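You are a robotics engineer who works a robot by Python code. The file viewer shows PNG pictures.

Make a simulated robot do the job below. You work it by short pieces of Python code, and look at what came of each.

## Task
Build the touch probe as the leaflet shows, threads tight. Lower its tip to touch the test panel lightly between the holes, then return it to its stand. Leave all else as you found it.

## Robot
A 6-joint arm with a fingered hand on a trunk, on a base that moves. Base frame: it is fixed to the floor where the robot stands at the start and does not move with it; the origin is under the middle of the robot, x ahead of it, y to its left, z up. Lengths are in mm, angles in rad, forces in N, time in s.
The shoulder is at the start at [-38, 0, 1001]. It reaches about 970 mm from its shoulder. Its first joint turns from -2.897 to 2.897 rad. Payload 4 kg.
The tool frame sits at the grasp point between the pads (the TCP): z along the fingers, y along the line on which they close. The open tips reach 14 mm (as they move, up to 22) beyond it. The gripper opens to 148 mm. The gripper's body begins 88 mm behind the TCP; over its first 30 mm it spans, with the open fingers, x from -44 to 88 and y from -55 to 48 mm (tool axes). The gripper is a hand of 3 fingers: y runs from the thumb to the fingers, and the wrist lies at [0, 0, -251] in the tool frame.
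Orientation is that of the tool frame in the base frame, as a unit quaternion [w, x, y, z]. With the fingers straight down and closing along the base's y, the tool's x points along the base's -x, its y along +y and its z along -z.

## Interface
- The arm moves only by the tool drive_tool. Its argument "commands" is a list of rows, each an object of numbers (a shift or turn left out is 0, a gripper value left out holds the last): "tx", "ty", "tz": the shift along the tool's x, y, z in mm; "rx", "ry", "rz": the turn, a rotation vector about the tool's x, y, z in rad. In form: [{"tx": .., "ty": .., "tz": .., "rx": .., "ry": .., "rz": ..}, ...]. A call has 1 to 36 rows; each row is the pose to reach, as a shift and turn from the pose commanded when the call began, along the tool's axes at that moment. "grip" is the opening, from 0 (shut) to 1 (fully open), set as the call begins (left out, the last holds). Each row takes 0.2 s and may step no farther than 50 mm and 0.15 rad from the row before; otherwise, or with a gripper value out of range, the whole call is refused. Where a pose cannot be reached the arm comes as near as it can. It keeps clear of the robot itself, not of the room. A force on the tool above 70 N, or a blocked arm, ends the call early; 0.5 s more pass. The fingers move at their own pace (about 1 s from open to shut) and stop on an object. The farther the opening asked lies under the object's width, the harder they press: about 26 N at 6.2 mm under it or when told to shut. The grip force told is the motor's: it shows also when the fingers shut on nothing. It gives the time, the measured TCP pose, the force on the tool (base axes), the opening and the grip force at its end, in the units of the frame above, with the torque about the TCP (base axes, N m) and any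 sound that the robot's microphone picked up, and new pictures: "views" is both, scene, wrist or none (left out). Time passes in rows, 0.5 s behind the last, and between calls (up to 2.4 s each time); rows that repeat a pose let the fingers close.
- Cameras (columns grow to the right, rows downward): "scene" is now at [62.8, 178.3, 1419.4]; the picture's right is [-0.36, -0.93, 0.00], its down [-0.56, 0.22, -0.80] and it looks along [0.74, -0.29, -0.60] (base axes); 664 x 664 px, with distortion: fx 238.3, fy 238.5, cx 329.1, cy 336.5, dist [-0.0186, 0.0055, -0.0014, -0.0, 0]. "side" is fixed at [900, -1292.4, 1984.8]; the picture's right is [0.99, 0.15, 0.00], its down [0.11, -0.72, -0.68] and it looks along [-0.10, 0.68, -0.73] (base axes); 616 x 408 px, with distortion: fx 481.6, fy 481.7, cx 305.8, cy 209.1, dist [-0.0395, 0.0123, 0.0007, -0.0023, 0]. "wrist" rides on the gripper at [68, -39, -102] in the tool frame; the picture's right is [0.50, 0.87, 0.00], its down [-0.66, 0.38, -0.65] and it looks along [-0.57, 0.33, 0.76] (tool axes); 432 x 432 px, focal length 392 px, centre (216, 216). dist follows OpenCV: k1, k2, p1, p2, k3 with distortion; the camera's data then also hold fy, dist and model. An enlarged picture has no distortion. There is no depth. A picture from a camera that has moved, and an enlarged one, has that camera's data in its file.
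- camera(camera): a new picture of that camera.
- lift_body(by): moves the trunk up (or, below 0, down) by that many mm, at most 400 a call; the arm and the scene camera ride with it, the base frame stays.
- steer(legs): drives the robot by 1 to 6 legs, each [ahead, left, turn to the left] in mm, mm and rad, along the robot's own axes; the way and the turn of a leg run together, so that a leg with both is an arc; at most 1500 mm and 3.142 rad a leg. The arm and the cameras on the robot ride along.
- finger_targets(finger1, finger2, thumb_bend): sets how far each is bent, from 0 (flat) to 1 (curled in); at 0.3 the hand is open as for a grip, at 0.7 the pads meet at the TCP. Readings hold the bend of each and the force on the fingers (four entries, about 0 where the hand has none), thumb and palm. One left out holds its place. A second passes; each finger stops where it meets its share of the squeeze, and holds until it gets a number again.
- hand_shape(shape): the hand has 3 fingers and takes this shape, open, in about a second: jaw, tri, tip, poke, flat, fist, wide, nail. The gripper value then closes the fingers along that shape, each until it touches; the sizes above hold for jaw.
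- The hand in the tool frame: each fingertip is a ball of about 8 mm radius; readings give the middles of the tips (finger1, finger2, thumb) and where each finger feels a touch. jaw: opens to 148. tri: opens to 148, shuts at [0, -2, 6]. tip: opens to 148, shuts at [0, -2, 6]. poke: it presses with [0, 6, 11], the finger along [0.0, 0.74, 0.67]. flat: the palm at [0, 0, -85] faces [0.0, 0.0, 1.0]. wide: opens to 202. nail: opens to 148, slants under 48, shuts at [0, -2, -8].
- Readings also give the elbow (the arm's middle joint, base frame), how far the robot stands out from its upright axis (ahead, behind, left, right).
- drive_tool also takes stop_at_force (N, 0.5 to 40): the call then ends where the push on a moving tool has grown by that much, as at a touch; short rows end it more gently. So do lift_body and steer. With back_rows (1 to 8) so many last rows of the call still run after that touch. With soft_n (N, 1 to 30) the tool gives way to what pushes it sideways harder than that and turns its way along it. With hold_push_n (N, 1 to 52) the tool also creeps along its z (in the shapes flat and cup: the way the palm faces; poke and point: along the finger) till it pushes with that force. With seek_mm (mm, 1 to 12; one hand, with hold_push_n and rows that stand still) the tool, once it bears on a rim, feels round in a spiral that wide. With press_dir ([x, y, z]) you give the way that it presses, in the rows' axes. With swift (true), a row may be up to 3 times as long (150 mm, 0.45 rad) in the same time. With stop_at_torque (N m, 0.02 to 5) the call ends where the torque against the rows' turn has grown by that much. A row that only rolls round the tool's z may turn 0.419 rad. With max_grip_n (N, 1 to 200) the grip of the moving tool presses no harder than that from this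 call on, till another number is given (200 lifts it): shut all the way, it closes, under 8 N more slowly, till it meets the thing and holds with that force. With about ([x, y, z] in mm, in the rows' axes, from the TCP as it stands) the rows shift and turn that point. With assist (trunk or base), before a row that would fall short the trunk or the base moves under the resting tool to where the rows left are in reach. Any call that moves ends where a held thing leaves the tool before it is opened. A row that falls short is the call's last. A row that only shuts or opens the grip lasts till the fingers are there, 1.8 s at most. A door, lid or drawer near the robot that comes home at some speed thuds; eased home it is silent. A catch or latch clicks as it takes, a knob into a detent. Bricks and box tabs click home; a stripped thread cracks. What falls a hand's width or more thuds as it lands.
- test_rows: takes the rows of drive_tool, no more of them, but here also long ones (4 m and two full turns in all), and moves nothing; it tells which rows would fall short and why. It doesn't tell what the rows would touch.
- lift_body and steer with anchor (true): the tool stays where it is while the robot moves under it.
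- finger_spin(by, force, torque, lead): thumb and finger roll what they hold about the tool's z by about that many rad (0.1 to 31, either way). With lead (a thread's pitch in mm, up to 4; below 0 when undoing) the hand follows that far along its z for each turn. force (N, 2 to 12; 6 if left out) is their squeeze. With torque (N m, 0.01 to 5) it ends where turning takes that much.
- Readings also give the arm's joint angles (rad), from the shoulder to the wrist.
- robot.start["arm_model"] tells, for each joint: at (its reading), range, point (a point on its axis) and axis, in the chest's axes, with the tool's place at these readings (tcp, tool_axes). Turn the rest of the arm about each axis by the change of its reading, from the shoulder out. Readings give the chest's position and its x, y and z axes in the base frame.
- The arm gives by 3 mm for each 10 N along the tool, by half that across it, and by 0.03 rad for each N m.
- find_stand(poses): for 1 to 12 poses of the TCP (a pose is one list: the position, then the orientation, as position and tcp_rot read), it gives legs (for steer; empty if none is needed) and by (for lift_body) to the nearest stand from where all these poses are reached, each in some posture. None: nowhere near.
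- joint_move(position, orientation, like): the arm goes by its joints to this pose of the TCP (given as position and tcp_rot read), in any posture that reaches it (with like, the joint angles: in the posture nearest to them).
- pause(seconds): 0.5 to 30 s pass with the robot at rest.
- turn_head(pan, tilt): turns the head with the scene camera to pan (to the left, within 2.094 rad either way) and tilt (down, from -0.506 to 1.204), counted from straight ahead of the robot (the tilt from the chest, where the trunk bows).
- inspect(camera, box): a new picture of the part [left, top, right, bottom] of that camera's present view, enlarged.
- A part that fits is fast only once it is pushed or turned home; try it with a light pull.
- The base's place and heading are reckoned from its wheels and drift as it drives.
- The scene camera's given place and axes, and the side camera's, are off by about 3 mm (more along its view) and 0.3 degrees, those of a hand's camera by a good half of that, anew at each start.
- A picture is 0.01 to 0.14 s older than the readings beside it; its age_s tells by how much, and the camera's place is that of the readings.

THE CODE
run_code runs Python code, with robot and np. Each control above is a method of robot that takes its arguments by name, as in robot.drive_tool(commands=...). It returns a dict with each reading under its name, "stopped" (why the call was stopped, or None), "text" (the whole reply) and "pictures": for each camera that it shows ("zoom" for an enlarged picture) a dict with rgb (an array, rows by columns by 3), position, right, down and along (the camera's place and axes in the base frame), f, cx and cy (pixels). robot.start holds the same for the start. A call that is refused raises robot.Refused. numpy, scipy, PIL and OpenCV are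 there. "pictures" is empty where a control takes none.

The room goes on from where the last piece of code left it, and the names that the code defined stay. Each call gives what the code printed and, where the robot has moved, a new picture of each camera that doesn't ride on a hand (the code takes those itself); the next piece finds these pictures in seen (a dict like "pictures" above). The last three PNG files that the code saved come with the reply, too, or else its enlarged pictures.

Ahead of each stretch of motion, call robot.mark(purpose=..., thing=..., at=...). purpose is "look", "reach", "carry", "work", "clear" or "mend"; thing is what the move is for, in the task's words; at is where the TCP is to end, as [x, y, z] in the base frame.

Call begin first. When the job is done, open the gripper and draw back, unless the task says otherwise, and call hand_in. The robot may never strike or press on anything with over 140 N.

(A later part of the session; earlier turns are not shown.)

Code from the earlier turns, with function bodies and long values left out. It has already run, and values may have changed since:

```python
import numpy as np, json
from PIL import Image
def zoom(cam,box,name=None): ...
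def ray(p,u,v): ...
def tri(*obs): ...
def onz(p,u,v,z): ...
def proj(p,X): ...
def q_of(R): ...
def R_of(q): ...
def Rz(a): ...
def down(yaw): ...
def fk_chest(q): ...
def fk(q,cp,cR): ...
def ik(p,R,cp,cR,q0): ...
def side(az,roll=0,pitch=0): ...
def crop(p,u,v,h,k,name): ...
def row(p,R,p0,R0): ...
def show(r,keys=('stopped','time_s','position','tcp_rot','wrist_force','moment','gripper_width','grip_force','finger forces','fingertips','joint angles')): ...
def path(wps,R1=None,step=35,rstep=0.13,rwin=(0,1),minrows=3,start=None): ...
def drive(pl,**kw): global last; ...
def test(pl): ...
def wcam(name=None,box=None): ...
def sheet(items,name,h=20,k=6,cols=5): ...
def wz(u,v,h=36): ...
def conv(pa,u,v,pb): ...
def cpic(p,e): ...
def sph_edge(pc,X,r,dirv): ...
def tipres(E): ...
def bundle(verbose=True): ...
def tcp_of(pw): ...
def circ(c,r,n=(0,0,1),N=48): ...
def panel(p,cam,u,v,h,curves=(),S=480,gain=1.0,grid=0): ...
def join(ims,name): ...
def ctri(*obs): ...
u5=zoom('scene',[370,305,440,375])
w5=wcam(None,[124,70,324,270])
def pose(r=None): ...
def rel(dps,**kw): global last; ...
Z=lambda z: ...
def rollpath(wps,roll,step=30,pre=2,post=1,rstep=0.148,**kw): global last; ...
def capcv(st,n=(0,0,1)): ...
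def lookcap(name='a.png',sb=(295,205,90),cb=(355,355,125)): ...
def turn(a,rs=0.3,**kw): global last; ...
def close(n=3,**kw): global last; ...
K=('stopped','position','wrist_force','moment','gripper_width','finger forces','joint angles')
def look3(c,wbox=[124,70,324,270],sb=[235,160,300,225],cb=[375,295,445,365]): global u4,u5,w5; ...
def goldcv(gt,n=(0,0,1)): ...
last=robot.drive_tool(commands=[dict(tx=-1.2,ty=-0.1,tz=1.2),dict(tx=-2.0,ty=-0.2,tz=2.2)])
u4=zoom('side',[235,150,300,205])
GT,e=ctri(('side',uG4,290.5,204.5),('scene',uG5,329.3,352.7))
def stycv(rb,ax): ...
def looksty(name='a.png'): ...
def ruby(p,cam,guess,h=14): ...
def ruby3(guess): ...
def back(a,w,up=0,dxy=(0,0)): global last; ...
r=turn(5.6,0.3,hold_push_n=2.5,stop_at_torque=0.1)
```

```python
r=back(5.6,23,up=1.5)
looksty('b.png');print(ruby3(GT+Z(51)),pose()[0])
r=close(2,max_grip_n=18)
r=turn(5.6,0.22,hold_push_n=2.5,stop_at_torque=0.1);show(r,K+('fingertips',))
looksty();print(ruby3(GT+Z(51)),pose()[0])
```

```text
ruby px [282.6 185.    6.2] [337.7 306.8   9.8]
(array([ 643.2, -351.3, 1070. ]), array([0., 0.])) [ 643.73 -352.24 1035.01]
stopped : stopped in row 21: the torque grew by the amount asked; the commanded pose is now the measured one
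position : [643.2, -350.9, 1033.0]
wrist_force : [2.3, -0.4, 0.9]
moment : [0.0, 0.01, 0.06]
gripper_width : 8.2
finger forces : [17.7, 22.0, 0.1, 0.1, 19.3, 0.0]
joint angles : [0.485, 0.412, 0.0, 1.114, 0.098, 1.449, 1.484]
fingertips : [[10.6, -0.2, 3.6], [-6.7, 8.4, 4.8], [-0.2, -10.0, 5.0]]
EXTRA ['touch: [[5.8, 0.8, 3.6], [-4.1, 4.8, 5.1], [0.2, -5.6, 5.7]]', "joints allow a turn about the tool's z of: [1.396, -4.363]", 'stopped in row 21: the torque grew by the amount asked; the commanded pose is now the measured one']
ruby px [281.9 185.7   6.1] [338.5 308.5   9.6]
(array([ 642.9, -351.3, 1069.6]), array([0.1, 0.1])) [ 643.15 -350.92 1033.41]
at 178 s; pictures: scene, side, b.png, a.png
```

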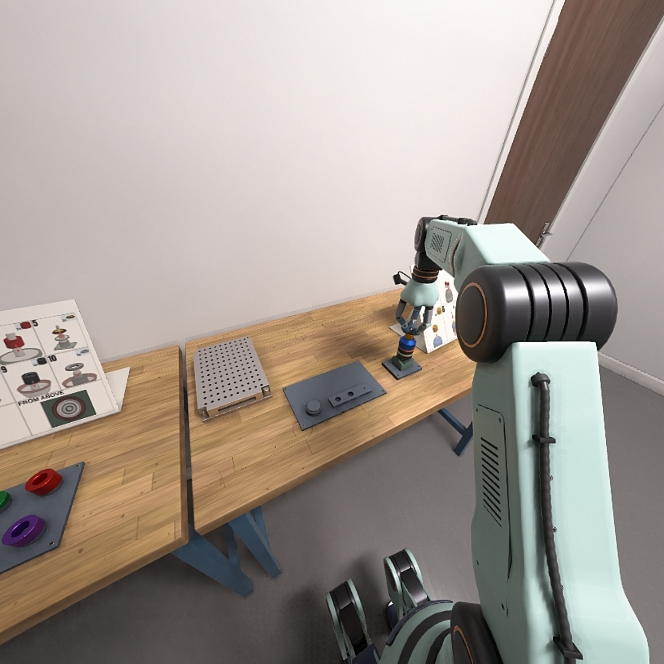

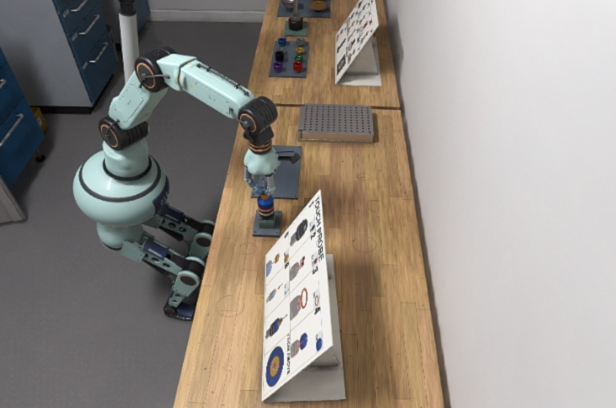

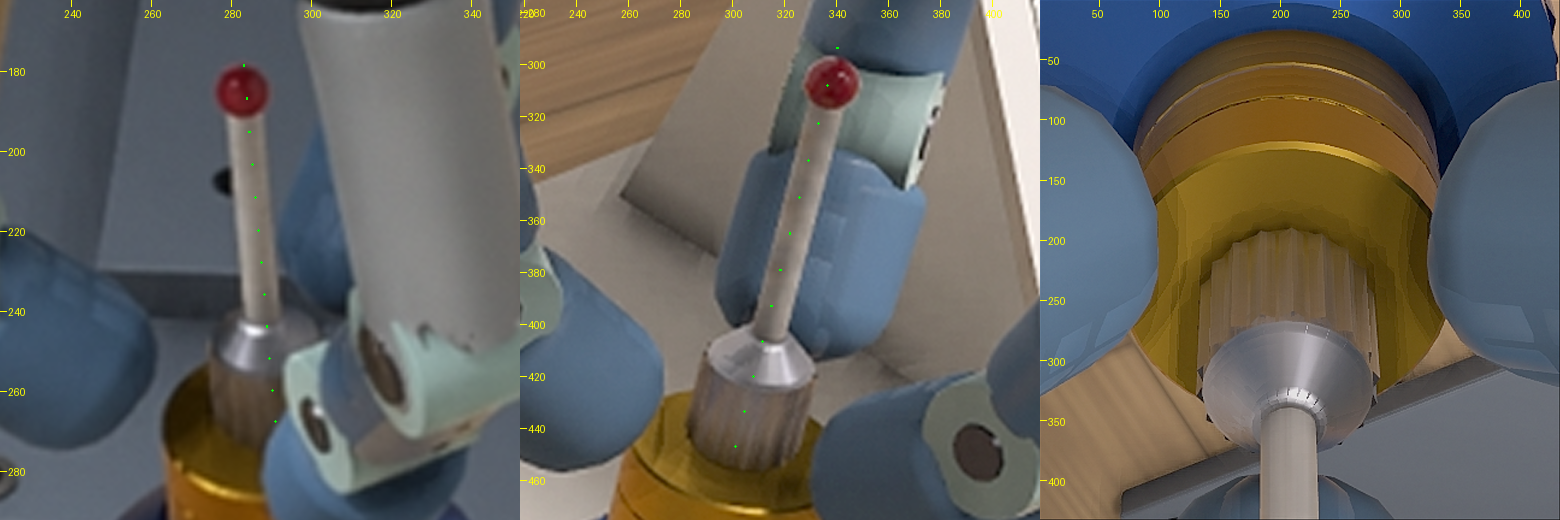

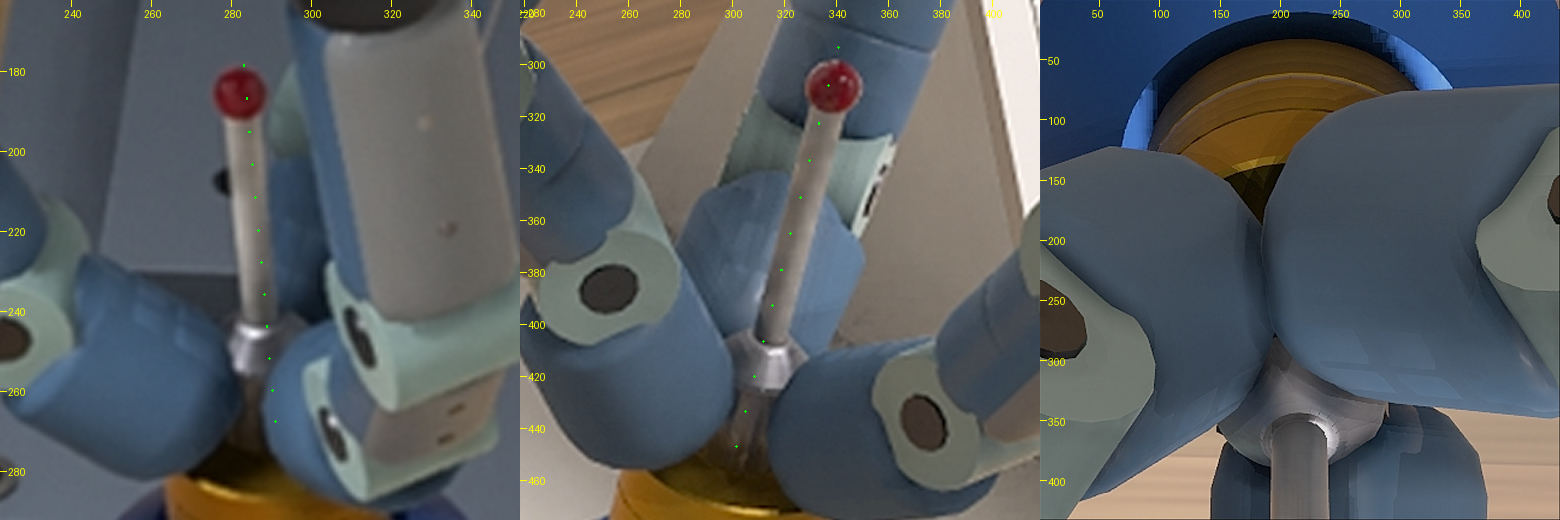

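```python
r=back(0.75,23,up=1.2);show(r,('position','fingertips','joint angles'))
looksty('b.png');print(ruby3(GT+Z(51)),pose()[0]);ws_a,us_a,ud_a=w5,u5,u4
```

```text
position : [642.9, -351.0, 1032.8]
fingertips : [[17.4, 8.8, 5.9], [-17.5, 9.5, 6.4], [-0.3, -19.3, 6.0]]
joint angles : [0.485, 0.414, 0.0, 1.11, 0.096, 1.452, 0.74]
EXTRA ["joints allow a turn about the tool's z of: [2.269, -3.665]"]
ruby px [283.2 185.7   5.8] [337.3 308.    9.8]
(array([ 643.3, -351.3, 1069.5]), array([0.1, 0.1])) [ 642.99 -351.29 1033.38]
at 180 s; pictures: scene, side, b.png
```

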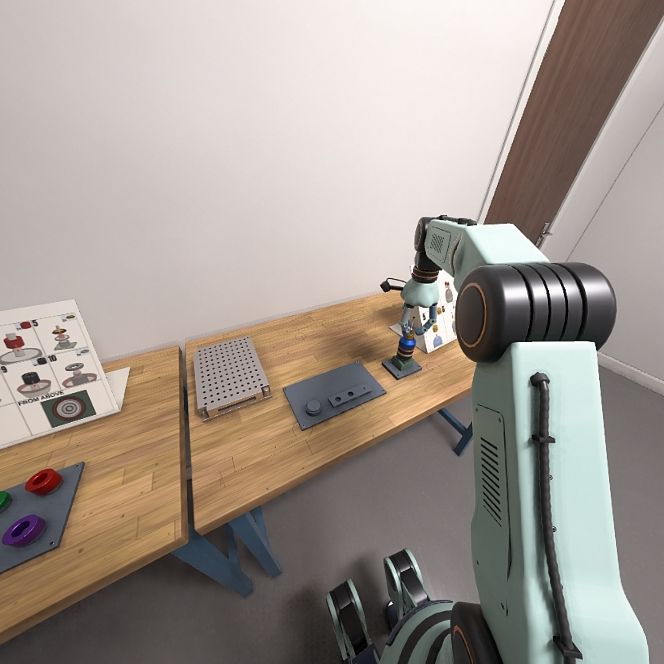

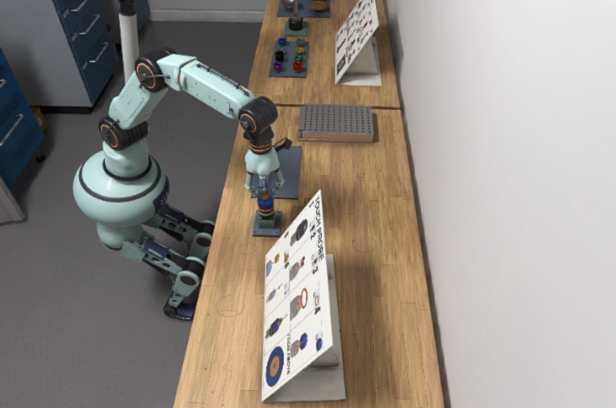

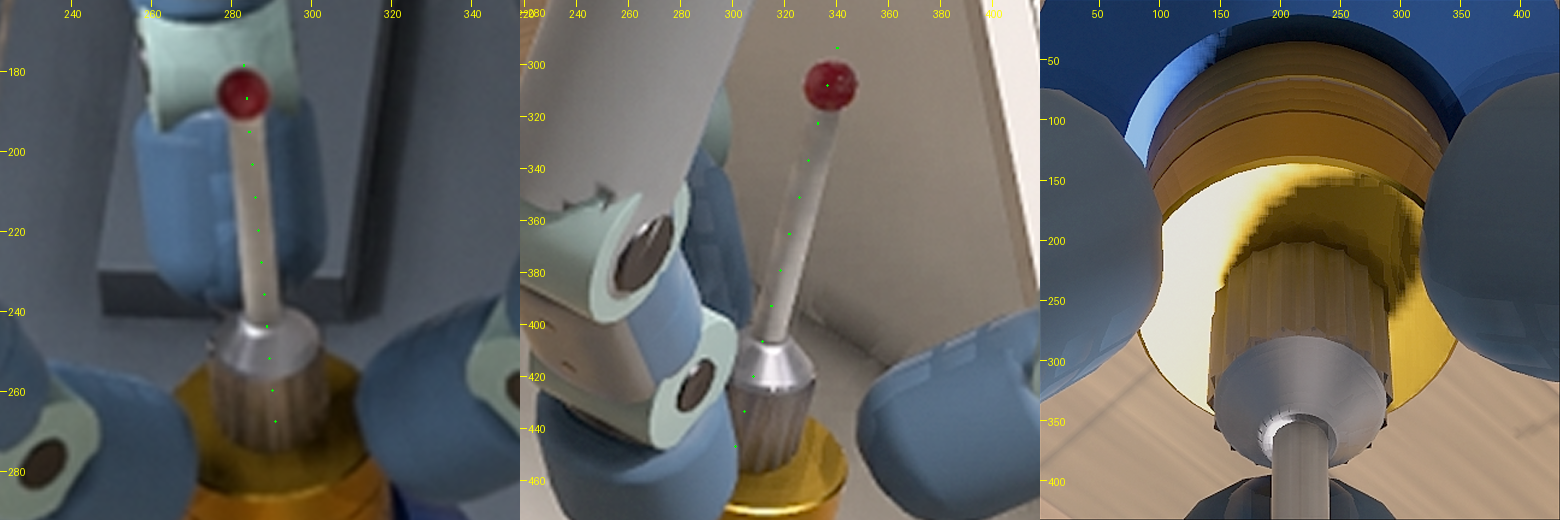

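```python
last=robot.drive_tool(commands=[dict(tx=0.2,ty=0.4,tz=-0.8)]*3,grip=0,max_grip_n=26);show(last,K+('fingertips',))
looksty('b.png');u4a,u5a,w5a=u4,u5,w5
last=robot.drive_tool(commands=[dict(rz=float(a)) for a in np.arange(0.05,0.36,0.05)],stop_at_torque=0.18);show(last,K+('fingertips',))
looksty()
join([panel(u4a,'side',288,258,22,[],S=400,gain=1.6),panel(u4,'side',288,258,22,[],S=400,gain=1.6),panel(u5a,'scene',312,435,30,[],S=400,gain=1.6),panel(u5,'scene',312,435,30,[],S=400,gain=1.6)],'c.png')
```

```text
stopped : None
position : [643.7, -351.5, 1033.7]
wrist_force : [-0.5, -0.8, -0.5]
moment : [-0.01, -0.01, -0.01]
gripper_width : 9.7
finger forces : [15.8, 15.4, 0.0, 0.0, 16.8, 0.0]
joint angles : [0.485, 0.415, 0.0, 1.107, 0.096, 1.454, 0.74]
fingertips : [[8.9, 5.4, 6.0], [-7.9, 5.9, 5.0], [-0.6, -10.7, 5.6]]
EXTRA ['mean force: [-0.25, 0.02, -0.3]', 'touch: [[5.9, 2.8, 5.4], [-4.8, 2.7, 4.4], [0.0, -7.7, 4.1]]', "joints allow a turn about the tool's z of: [2.269, -3.665]"]
stopped : None
position : [643.7, -351.7, 1033.6]
wrist_force : [-0.3, -0.5, -0.3]
moment : [-0.02, -0.01, 0.03]
gripper_width : 9.8
finger forces : [21.8, 18.0, 0.0, 0.0, 22.3, 0.0]
joint angles : [0.487, 0.412, 0.0, 1.112, 0.099, 1.449, 1.079]
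fingertips : [[11.1, 4.2, 4.9], [-6.7, 5.4, 4.7], [-0.6, -10.7, 5.6]]
EXTRA ['touch: [[6.7, 1.5, 5.5], [-2.9, 4.7, 5.0], [-0.3, -5.9, 4.8]]', "joints allow a turn about the tool's z of: [1.92, -4.014]"]
at 183 s; pictures: scene, side, b.png, a.png, c.png
```

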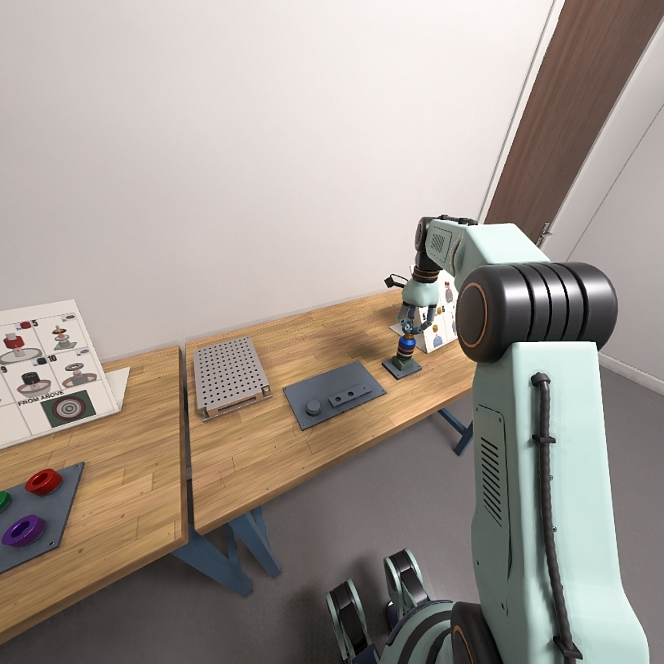

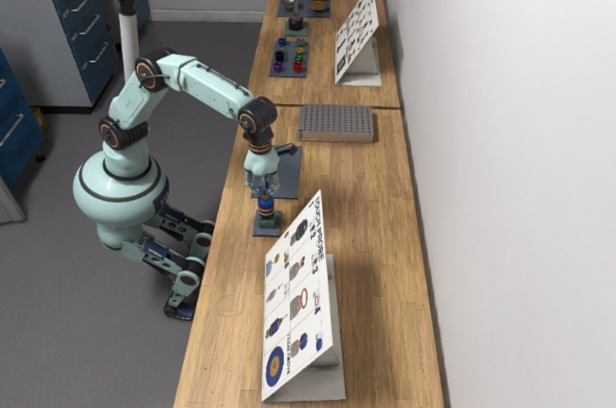

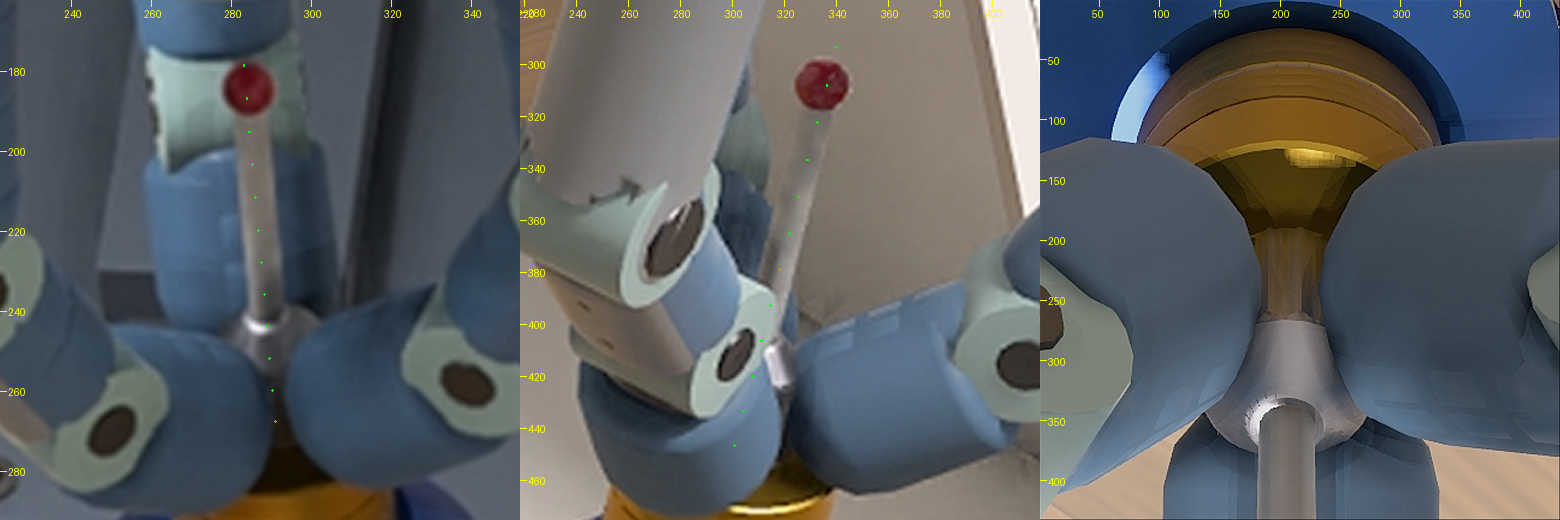

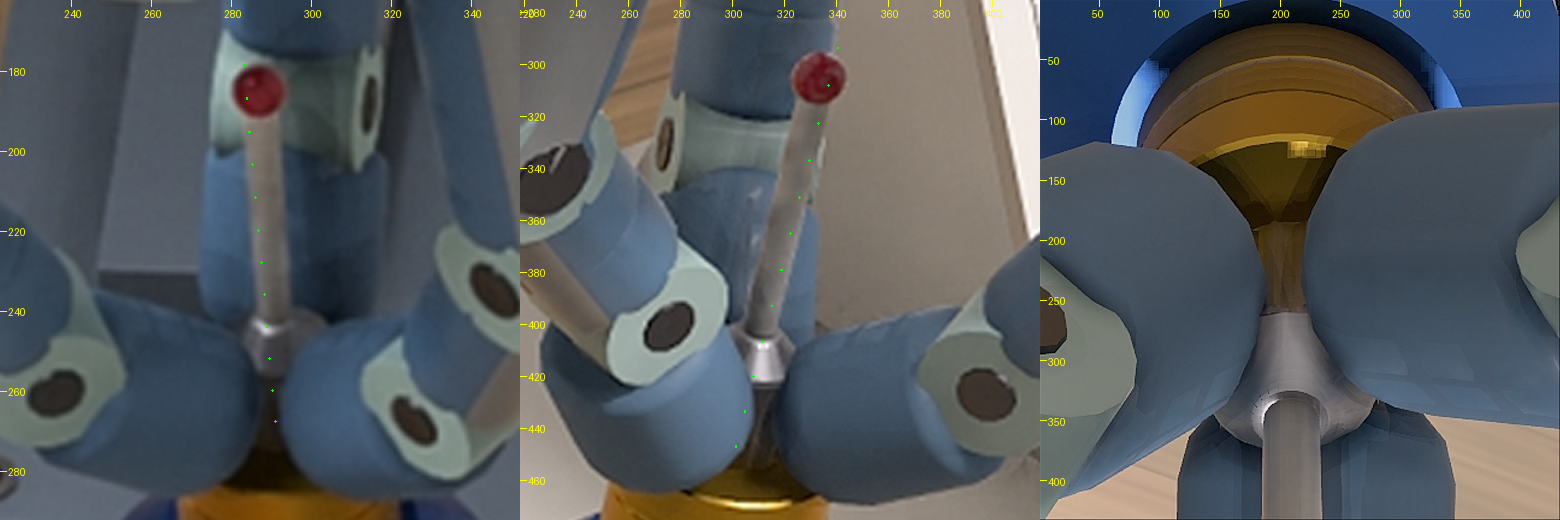

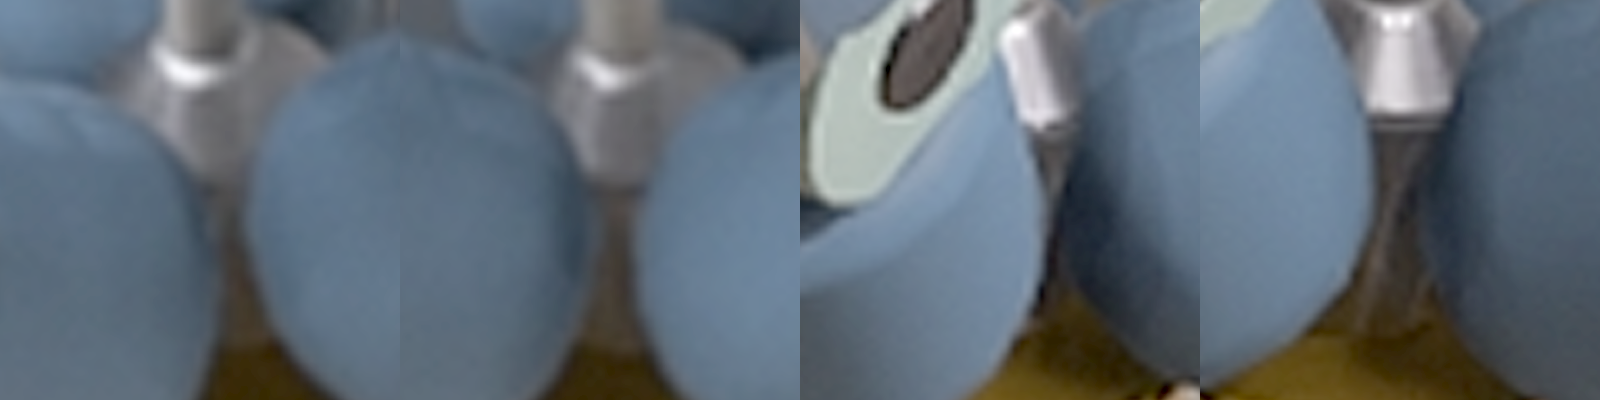

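```python
last=robot.drive_tool(commands=[dict(rz=float(a)) for a in np.arange(0.06,0.73,0.06)],stop_at_torque=0.13);show(last,K+('fingertips',))
looksty();print(ruby3(GT+Z(51)))
```

```text
stopped : stopped in row 10: the torque grew by the amount asked; the commanded pose is now the measured one
position : [645.0, -351.9, 1034.2]
wrist_force : [-0.7, -0.7, -0.3]
moment : [0.01, 0.01, 0.15]
gripper_width : 9.8
finger forces : [24.7, 26.6, 0.0, 0.1, 26.0, 0.0]
joint angles : [0.483, 0.414, 0.0, 1.108, 0.093, 1.449, 1.593]
fingertips : [[9.3, 4.1, 4.3], [-6.7, 5.4, 4.7], [0.6, -10.9, 4.5]]
EXTRA ['touch: [[6.0, 3.2, 5.2], [-4.4, 3.9, 4.6], [0.9, -7.2, 3.5]]', "joints allow a turn about the tool's z of: [1.396, -4.538]", 'stopped in row 10: the torque grew by the amount asked; the commanded pose is now the measured one']
ruby px [285.5 187.    5. ] [334.3 302.9   9.7]
(array([ 644.9, -352. , 1069.9]), array([0.4, 0.4]))
at 187 s; pictures: scene, side, a.png
```

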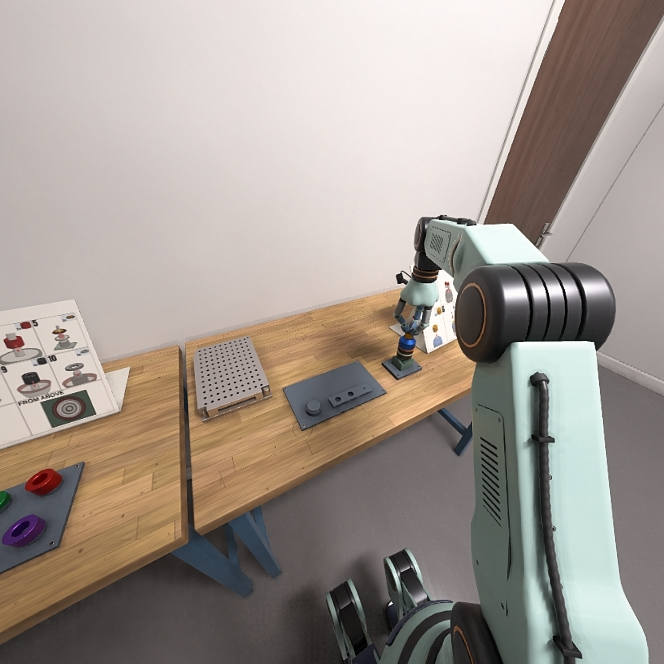

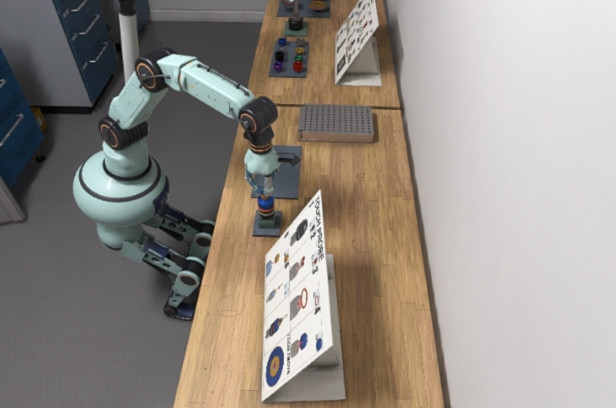

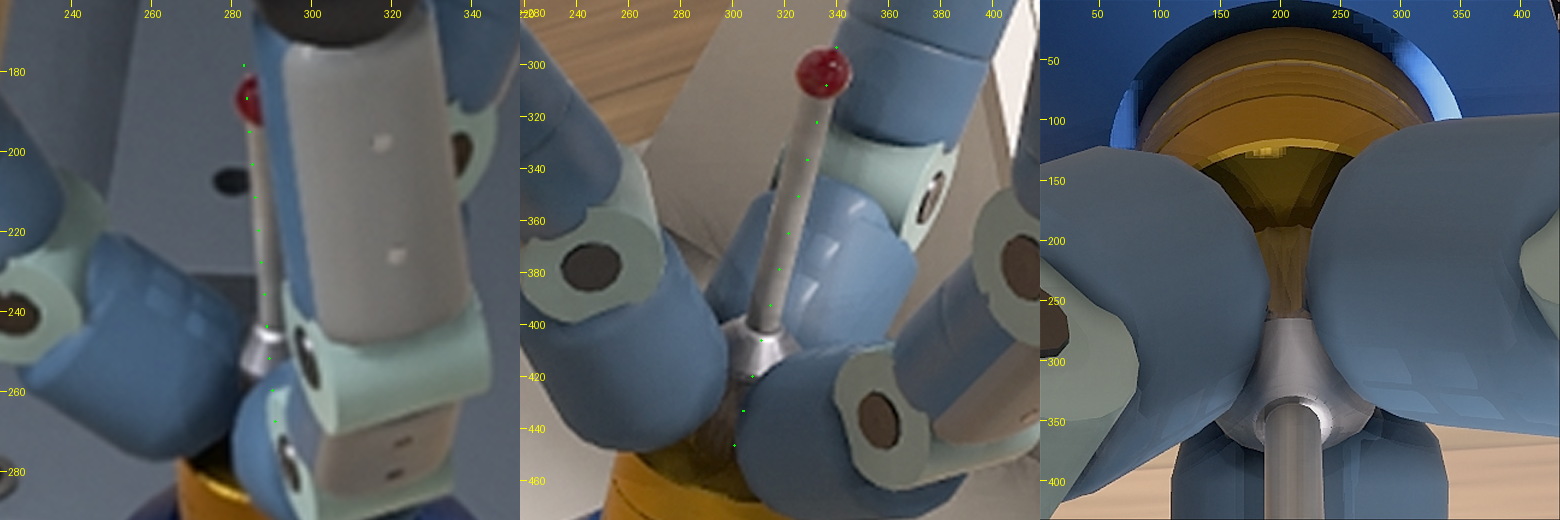

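```python
def knurl():
    w=wcam(None,[186,136,258,208]);s=zoom('scene',[378,285,448,355]);return w,s
ks=[knurl()]
for i in range(2):
    last=robot.drive_tool(commands=[dict(rz=0.04),dict(rz=0.08),dict(rz=0.11)],stop_at_torque=0.1);show(last,('stopped','moment','finger forces','fingertips','joint angles'))
    ks.append(knurl())
    if last['stopped'] or last['moment'][2]>0.22: break
join([panel(k[0],'wrist',216,240,130,[],S=500,gain=2.0) for k in ks],'a.png')
join([panel(k[1],'scene',303,432,32,[],S=500,gain=1.9) for k in ks],'b.png')
```

```text
stopped : None
moment : [-0.02, 0.02, 0.17]
finger forces : [22.9, 30.0, 0.0, 0.0, 25.0, 0.0]
fingertips : [[8.9, 4.3, 4.3], [-7.9, 5.0, 5.2], [0.6, -10.9, 4.5]]
joint angles : [0.483, 0.417, 0.0, 1.103, 0.091, 1.454, 1.698]
EXTRA ['touch: [[4.8, 3.1, 5.0], [-4.3, 2.9, 6.1], [-0.3, -6.5, 3.8]]', "joints allow a turn about the tool's z of: [1.222, -4.712]"]
stopped : None
moment : [0.0, 0.08, 0.16]
finger forces : [21.1, 30.0, 0.0, 0.1, 24.1, 0.0]
fingertips : [[9.0, 5.9, 4.9], [-9.5, 4.9, 6.0], [0.6, -10.9, 4.5]]
joint angles : [0.482, 0.412, 0.0, 1.11, 0.089, 1.447, 1.812]
EXTRA ['touch: [[5.1, 3.2, 5.2], [-5.5, 3.3, 6.7], [0.3, -6.5, 3.4]]', "joints allow a turn about the tool's z of: [1.047, -4.712]"]
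at 189 s; pictures: scene, side, a.png, b.png
```

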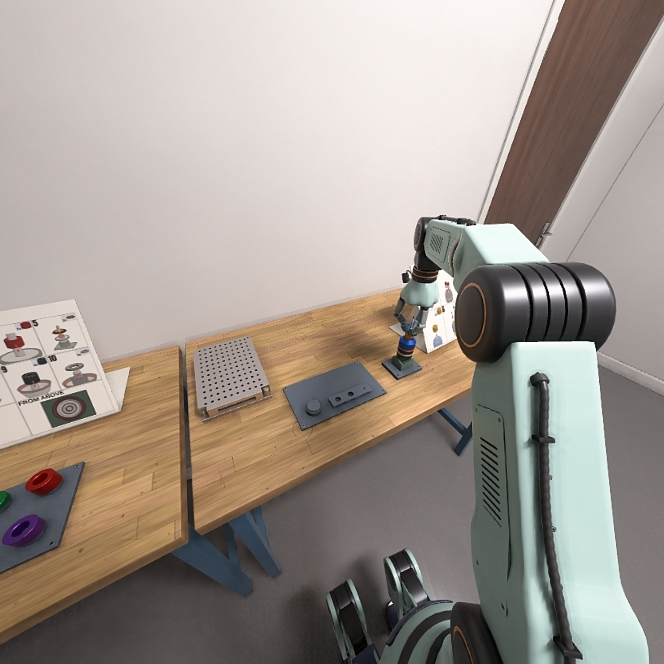

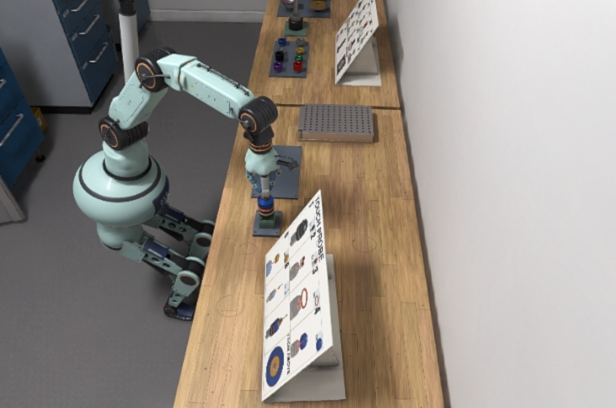

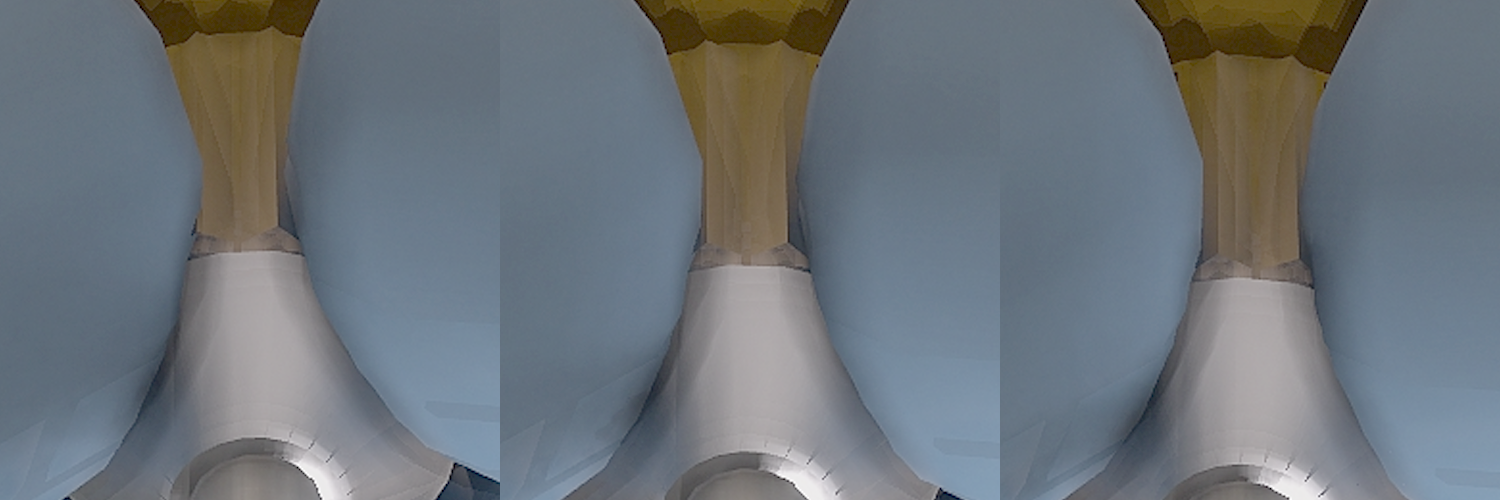

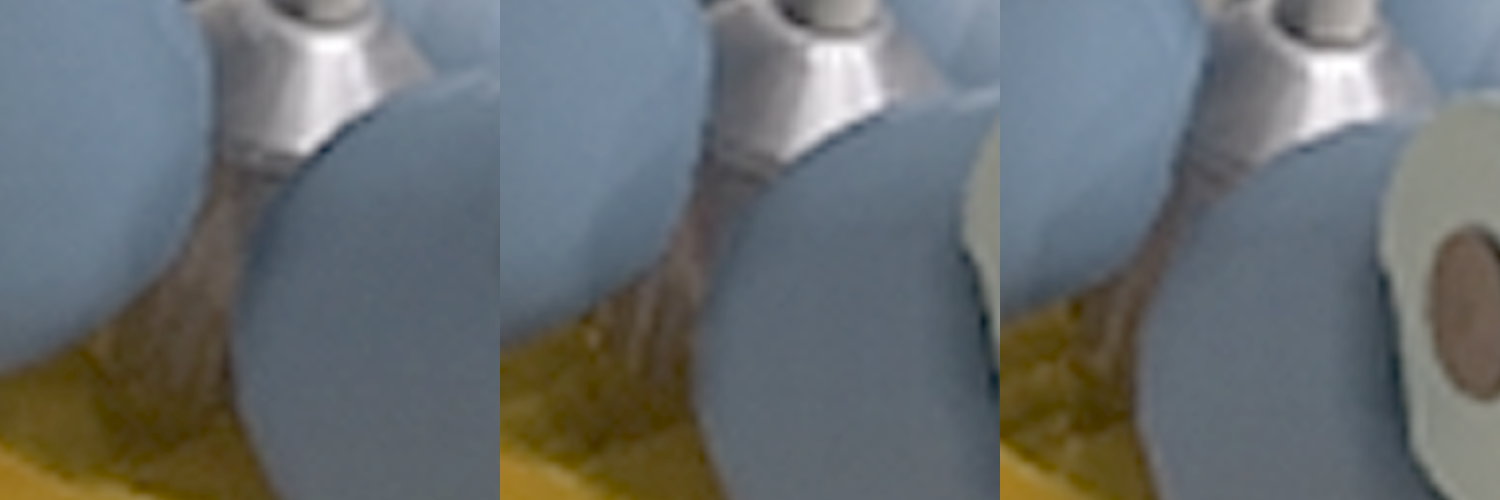

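```python
def strip(p,box,k=3,gain=1.6):
    a=p['rgb'][box[1]:box[3],box[0]:box[2]]
    a=(255*(a/255.)**(1/gain)).astype(np.uint8)
    return Image.fromarray(a).resize((a.shape[1]*k,a.shape[0]*k),Image.BICUBIC)
def vjoin(ims,name):
    out=Image.new('RGB',(max(i.width for i in ims),sum(i.height for i in ims)));y=0
    for i in ims: out.paste(i,(0,y));y+=i.height
    out.save(name)
vjoin([strip(k[0],[50,0,400,110],3) for k in ks],'a.png')
wn=wcam(None,[170,110,278,218])
vjoin([strip(p,[60,0,360,150],3) for p in (w5,wn)],'b.png')
wn6=wcam(None,[186,106,258,178])
strip(wn6,[0,0,432,260],3).save('c.png')
```

```text
at 189 s; pictures: a.png, b.png, c.png
```

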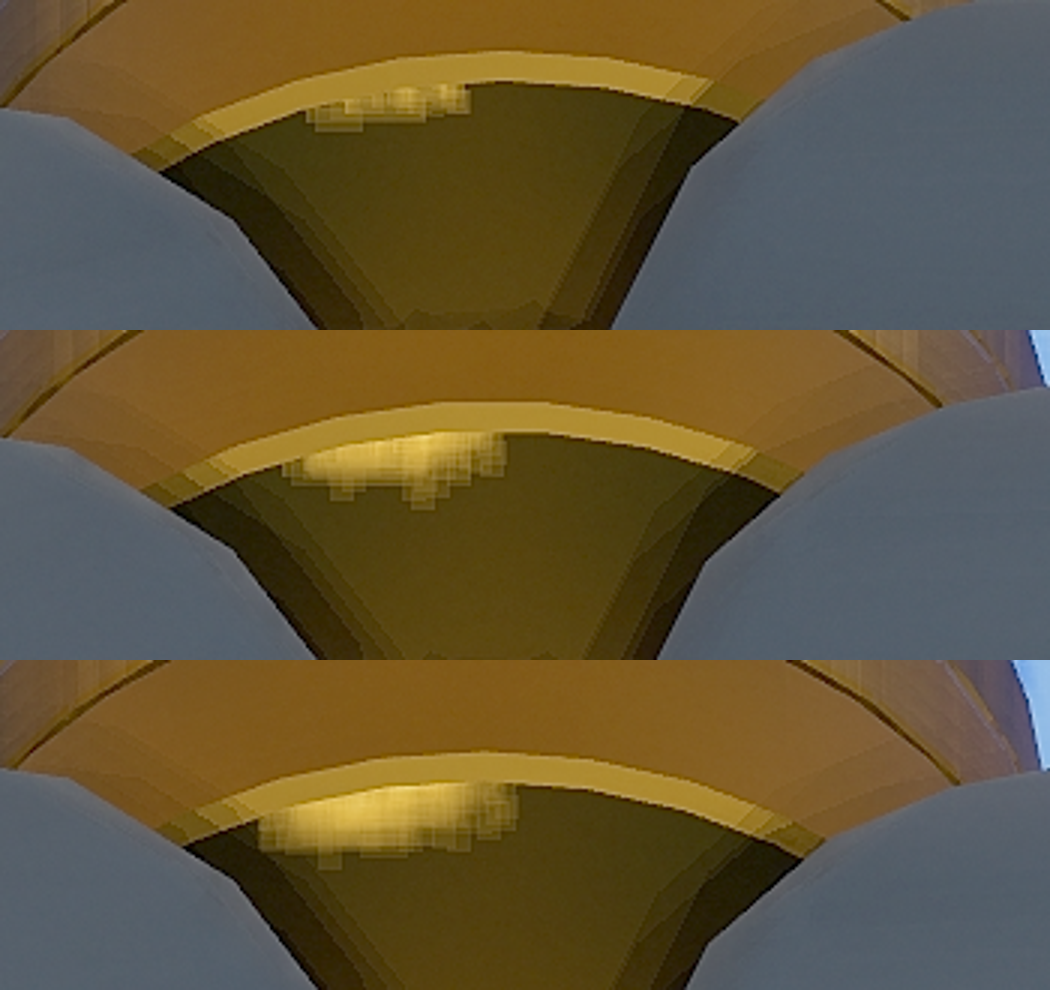

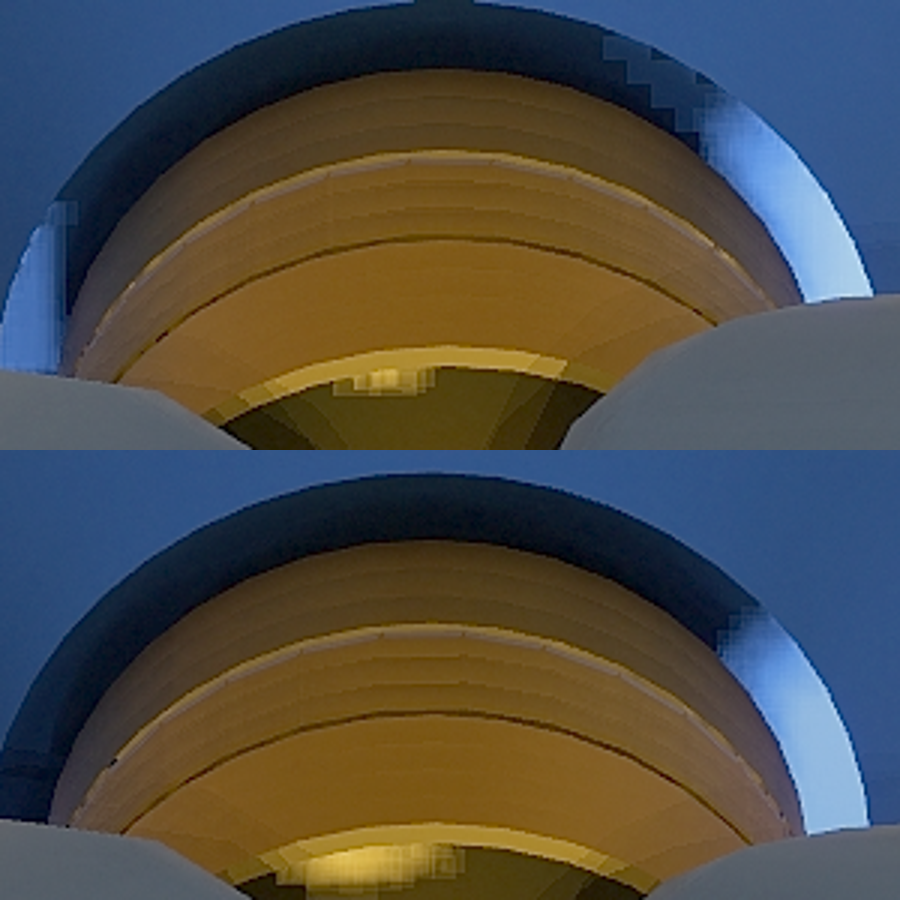

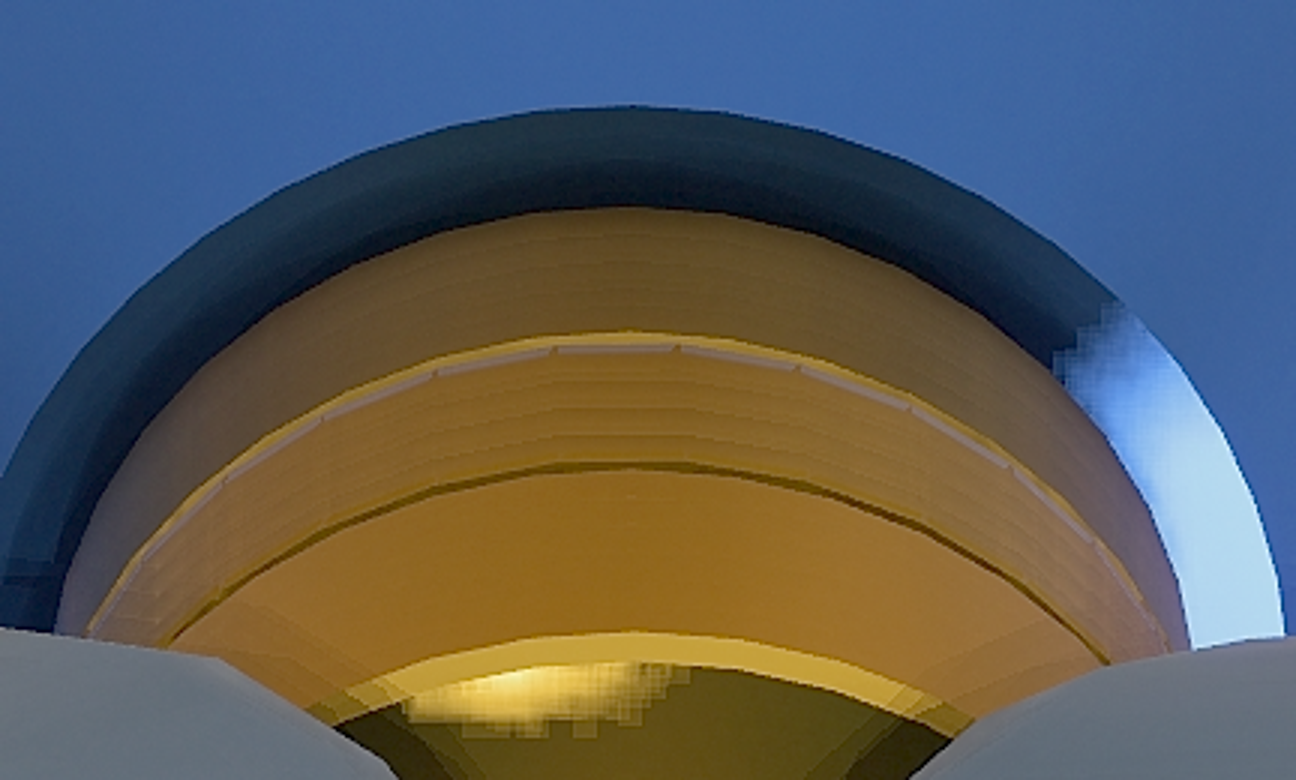

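```python
ka=knurl()
last=robot.drive_tool(commands=[dict(rz=float(a)) for a in np.arange(0.045,0.55,0.045)],stop_at_torque=0.1);show(last,('stopped','wrist_force','moment','finger forces','fingertips','joint angles'))
kb=knurl()
join([panel(k[0],'wrist',216,216,216,[],S=640,gain=1.8) for k in (ka,kb)],'a.png')
looksty('b.png');print(ruby3(GT+Z(51)))
```

```text
stopped : None
wrist_force : [-1.3, -0.1, 0.8]
moment : [0.01, 0.07, 0.08]
finger forces : [22.5, 28.2, 0.0, 0.0, 24.2, 0.0]
fingertips : [[9.0, 5.9, 4.9], [-9.5, 4.9, 6.0], [0.6, -10.9, 4.5]]
joint angles : [0.485, 0.414, 0.0, 1.11, 0.094, 1.45, 2.349]
EXTRA ['touch: [[4.8, 3.1, 4.8], [-4.9, 3.5, 6.1], [-0.3, -6.4, 4.3]]', "joints allow a turn about the tool's z of: [0.524, -5.236]"]
ruby px [282.9 185.8   6.1] None
None
at 192 s; pictures: scene, side, a.png, b.png
```

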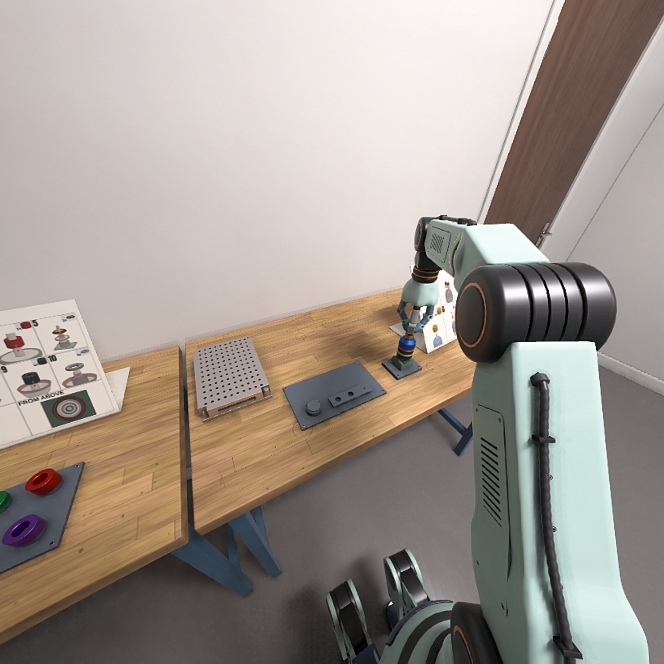

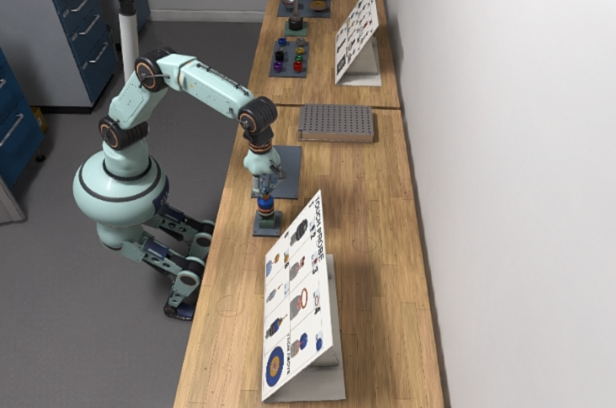

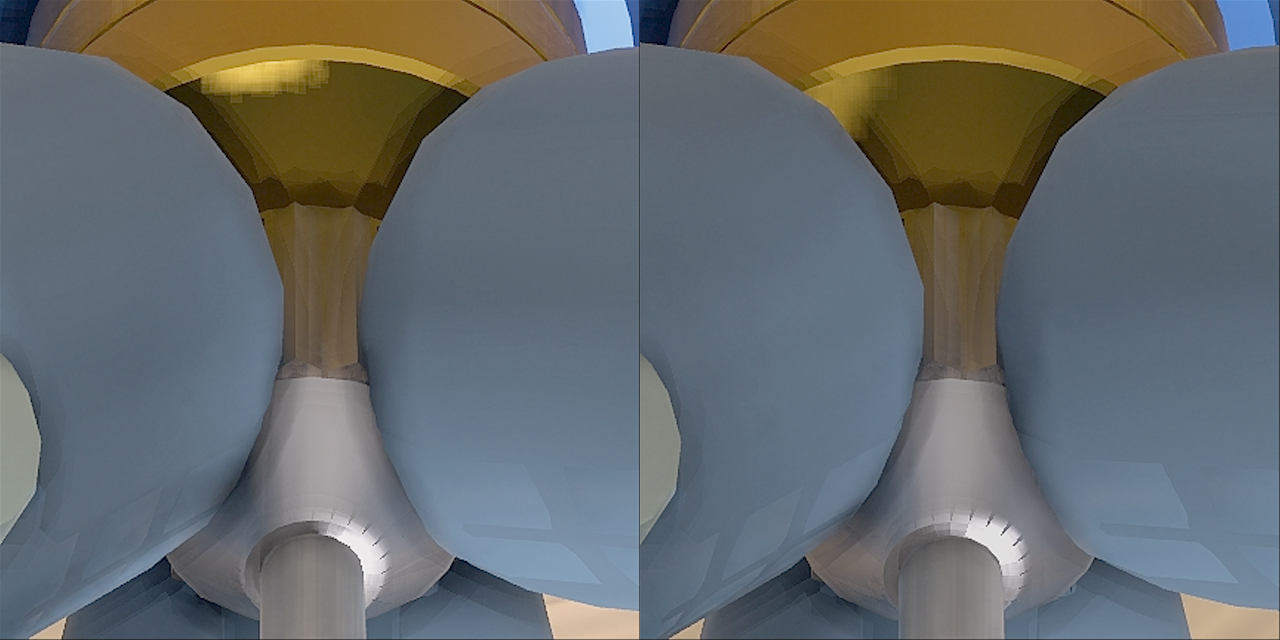

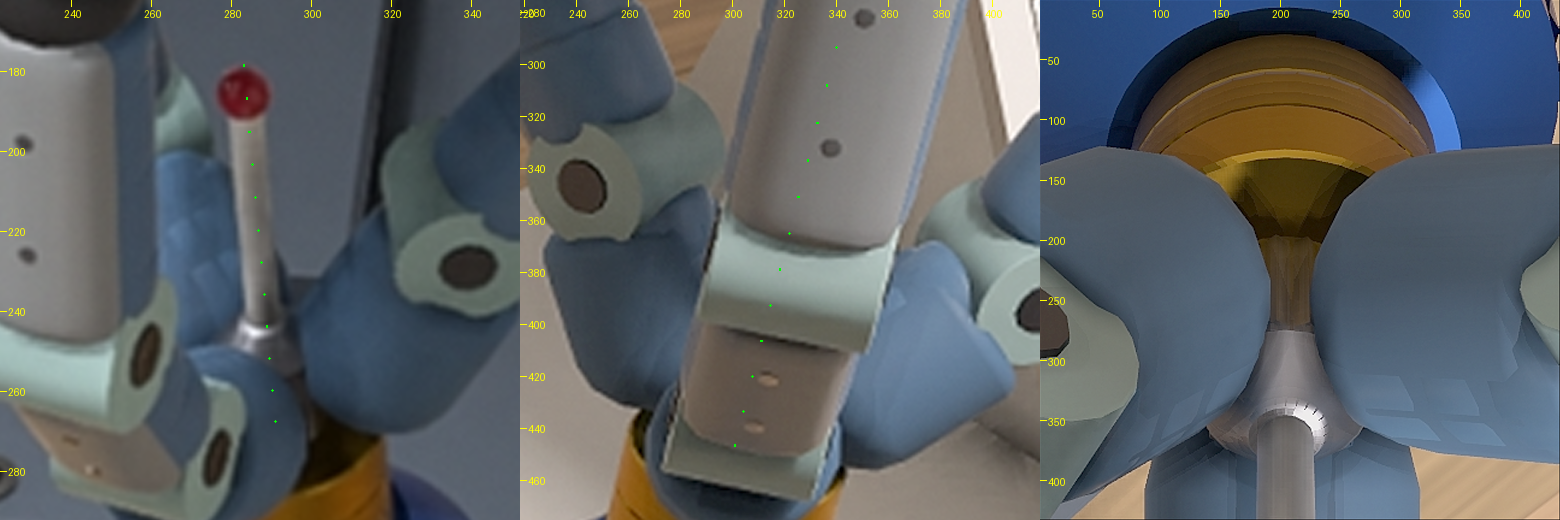

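```python
wn7=wcam(None,[186,106,258,178])
vjoin([strip(p,[0,20,432,240],3) for p in (wn6,wn7)],'a.png')
vjoin([strip(k[0],[50,0,400,110],3) for k in (ka,kb)],'b.png')
```

```text
at 192 s; pictures: a.png, b.png
```

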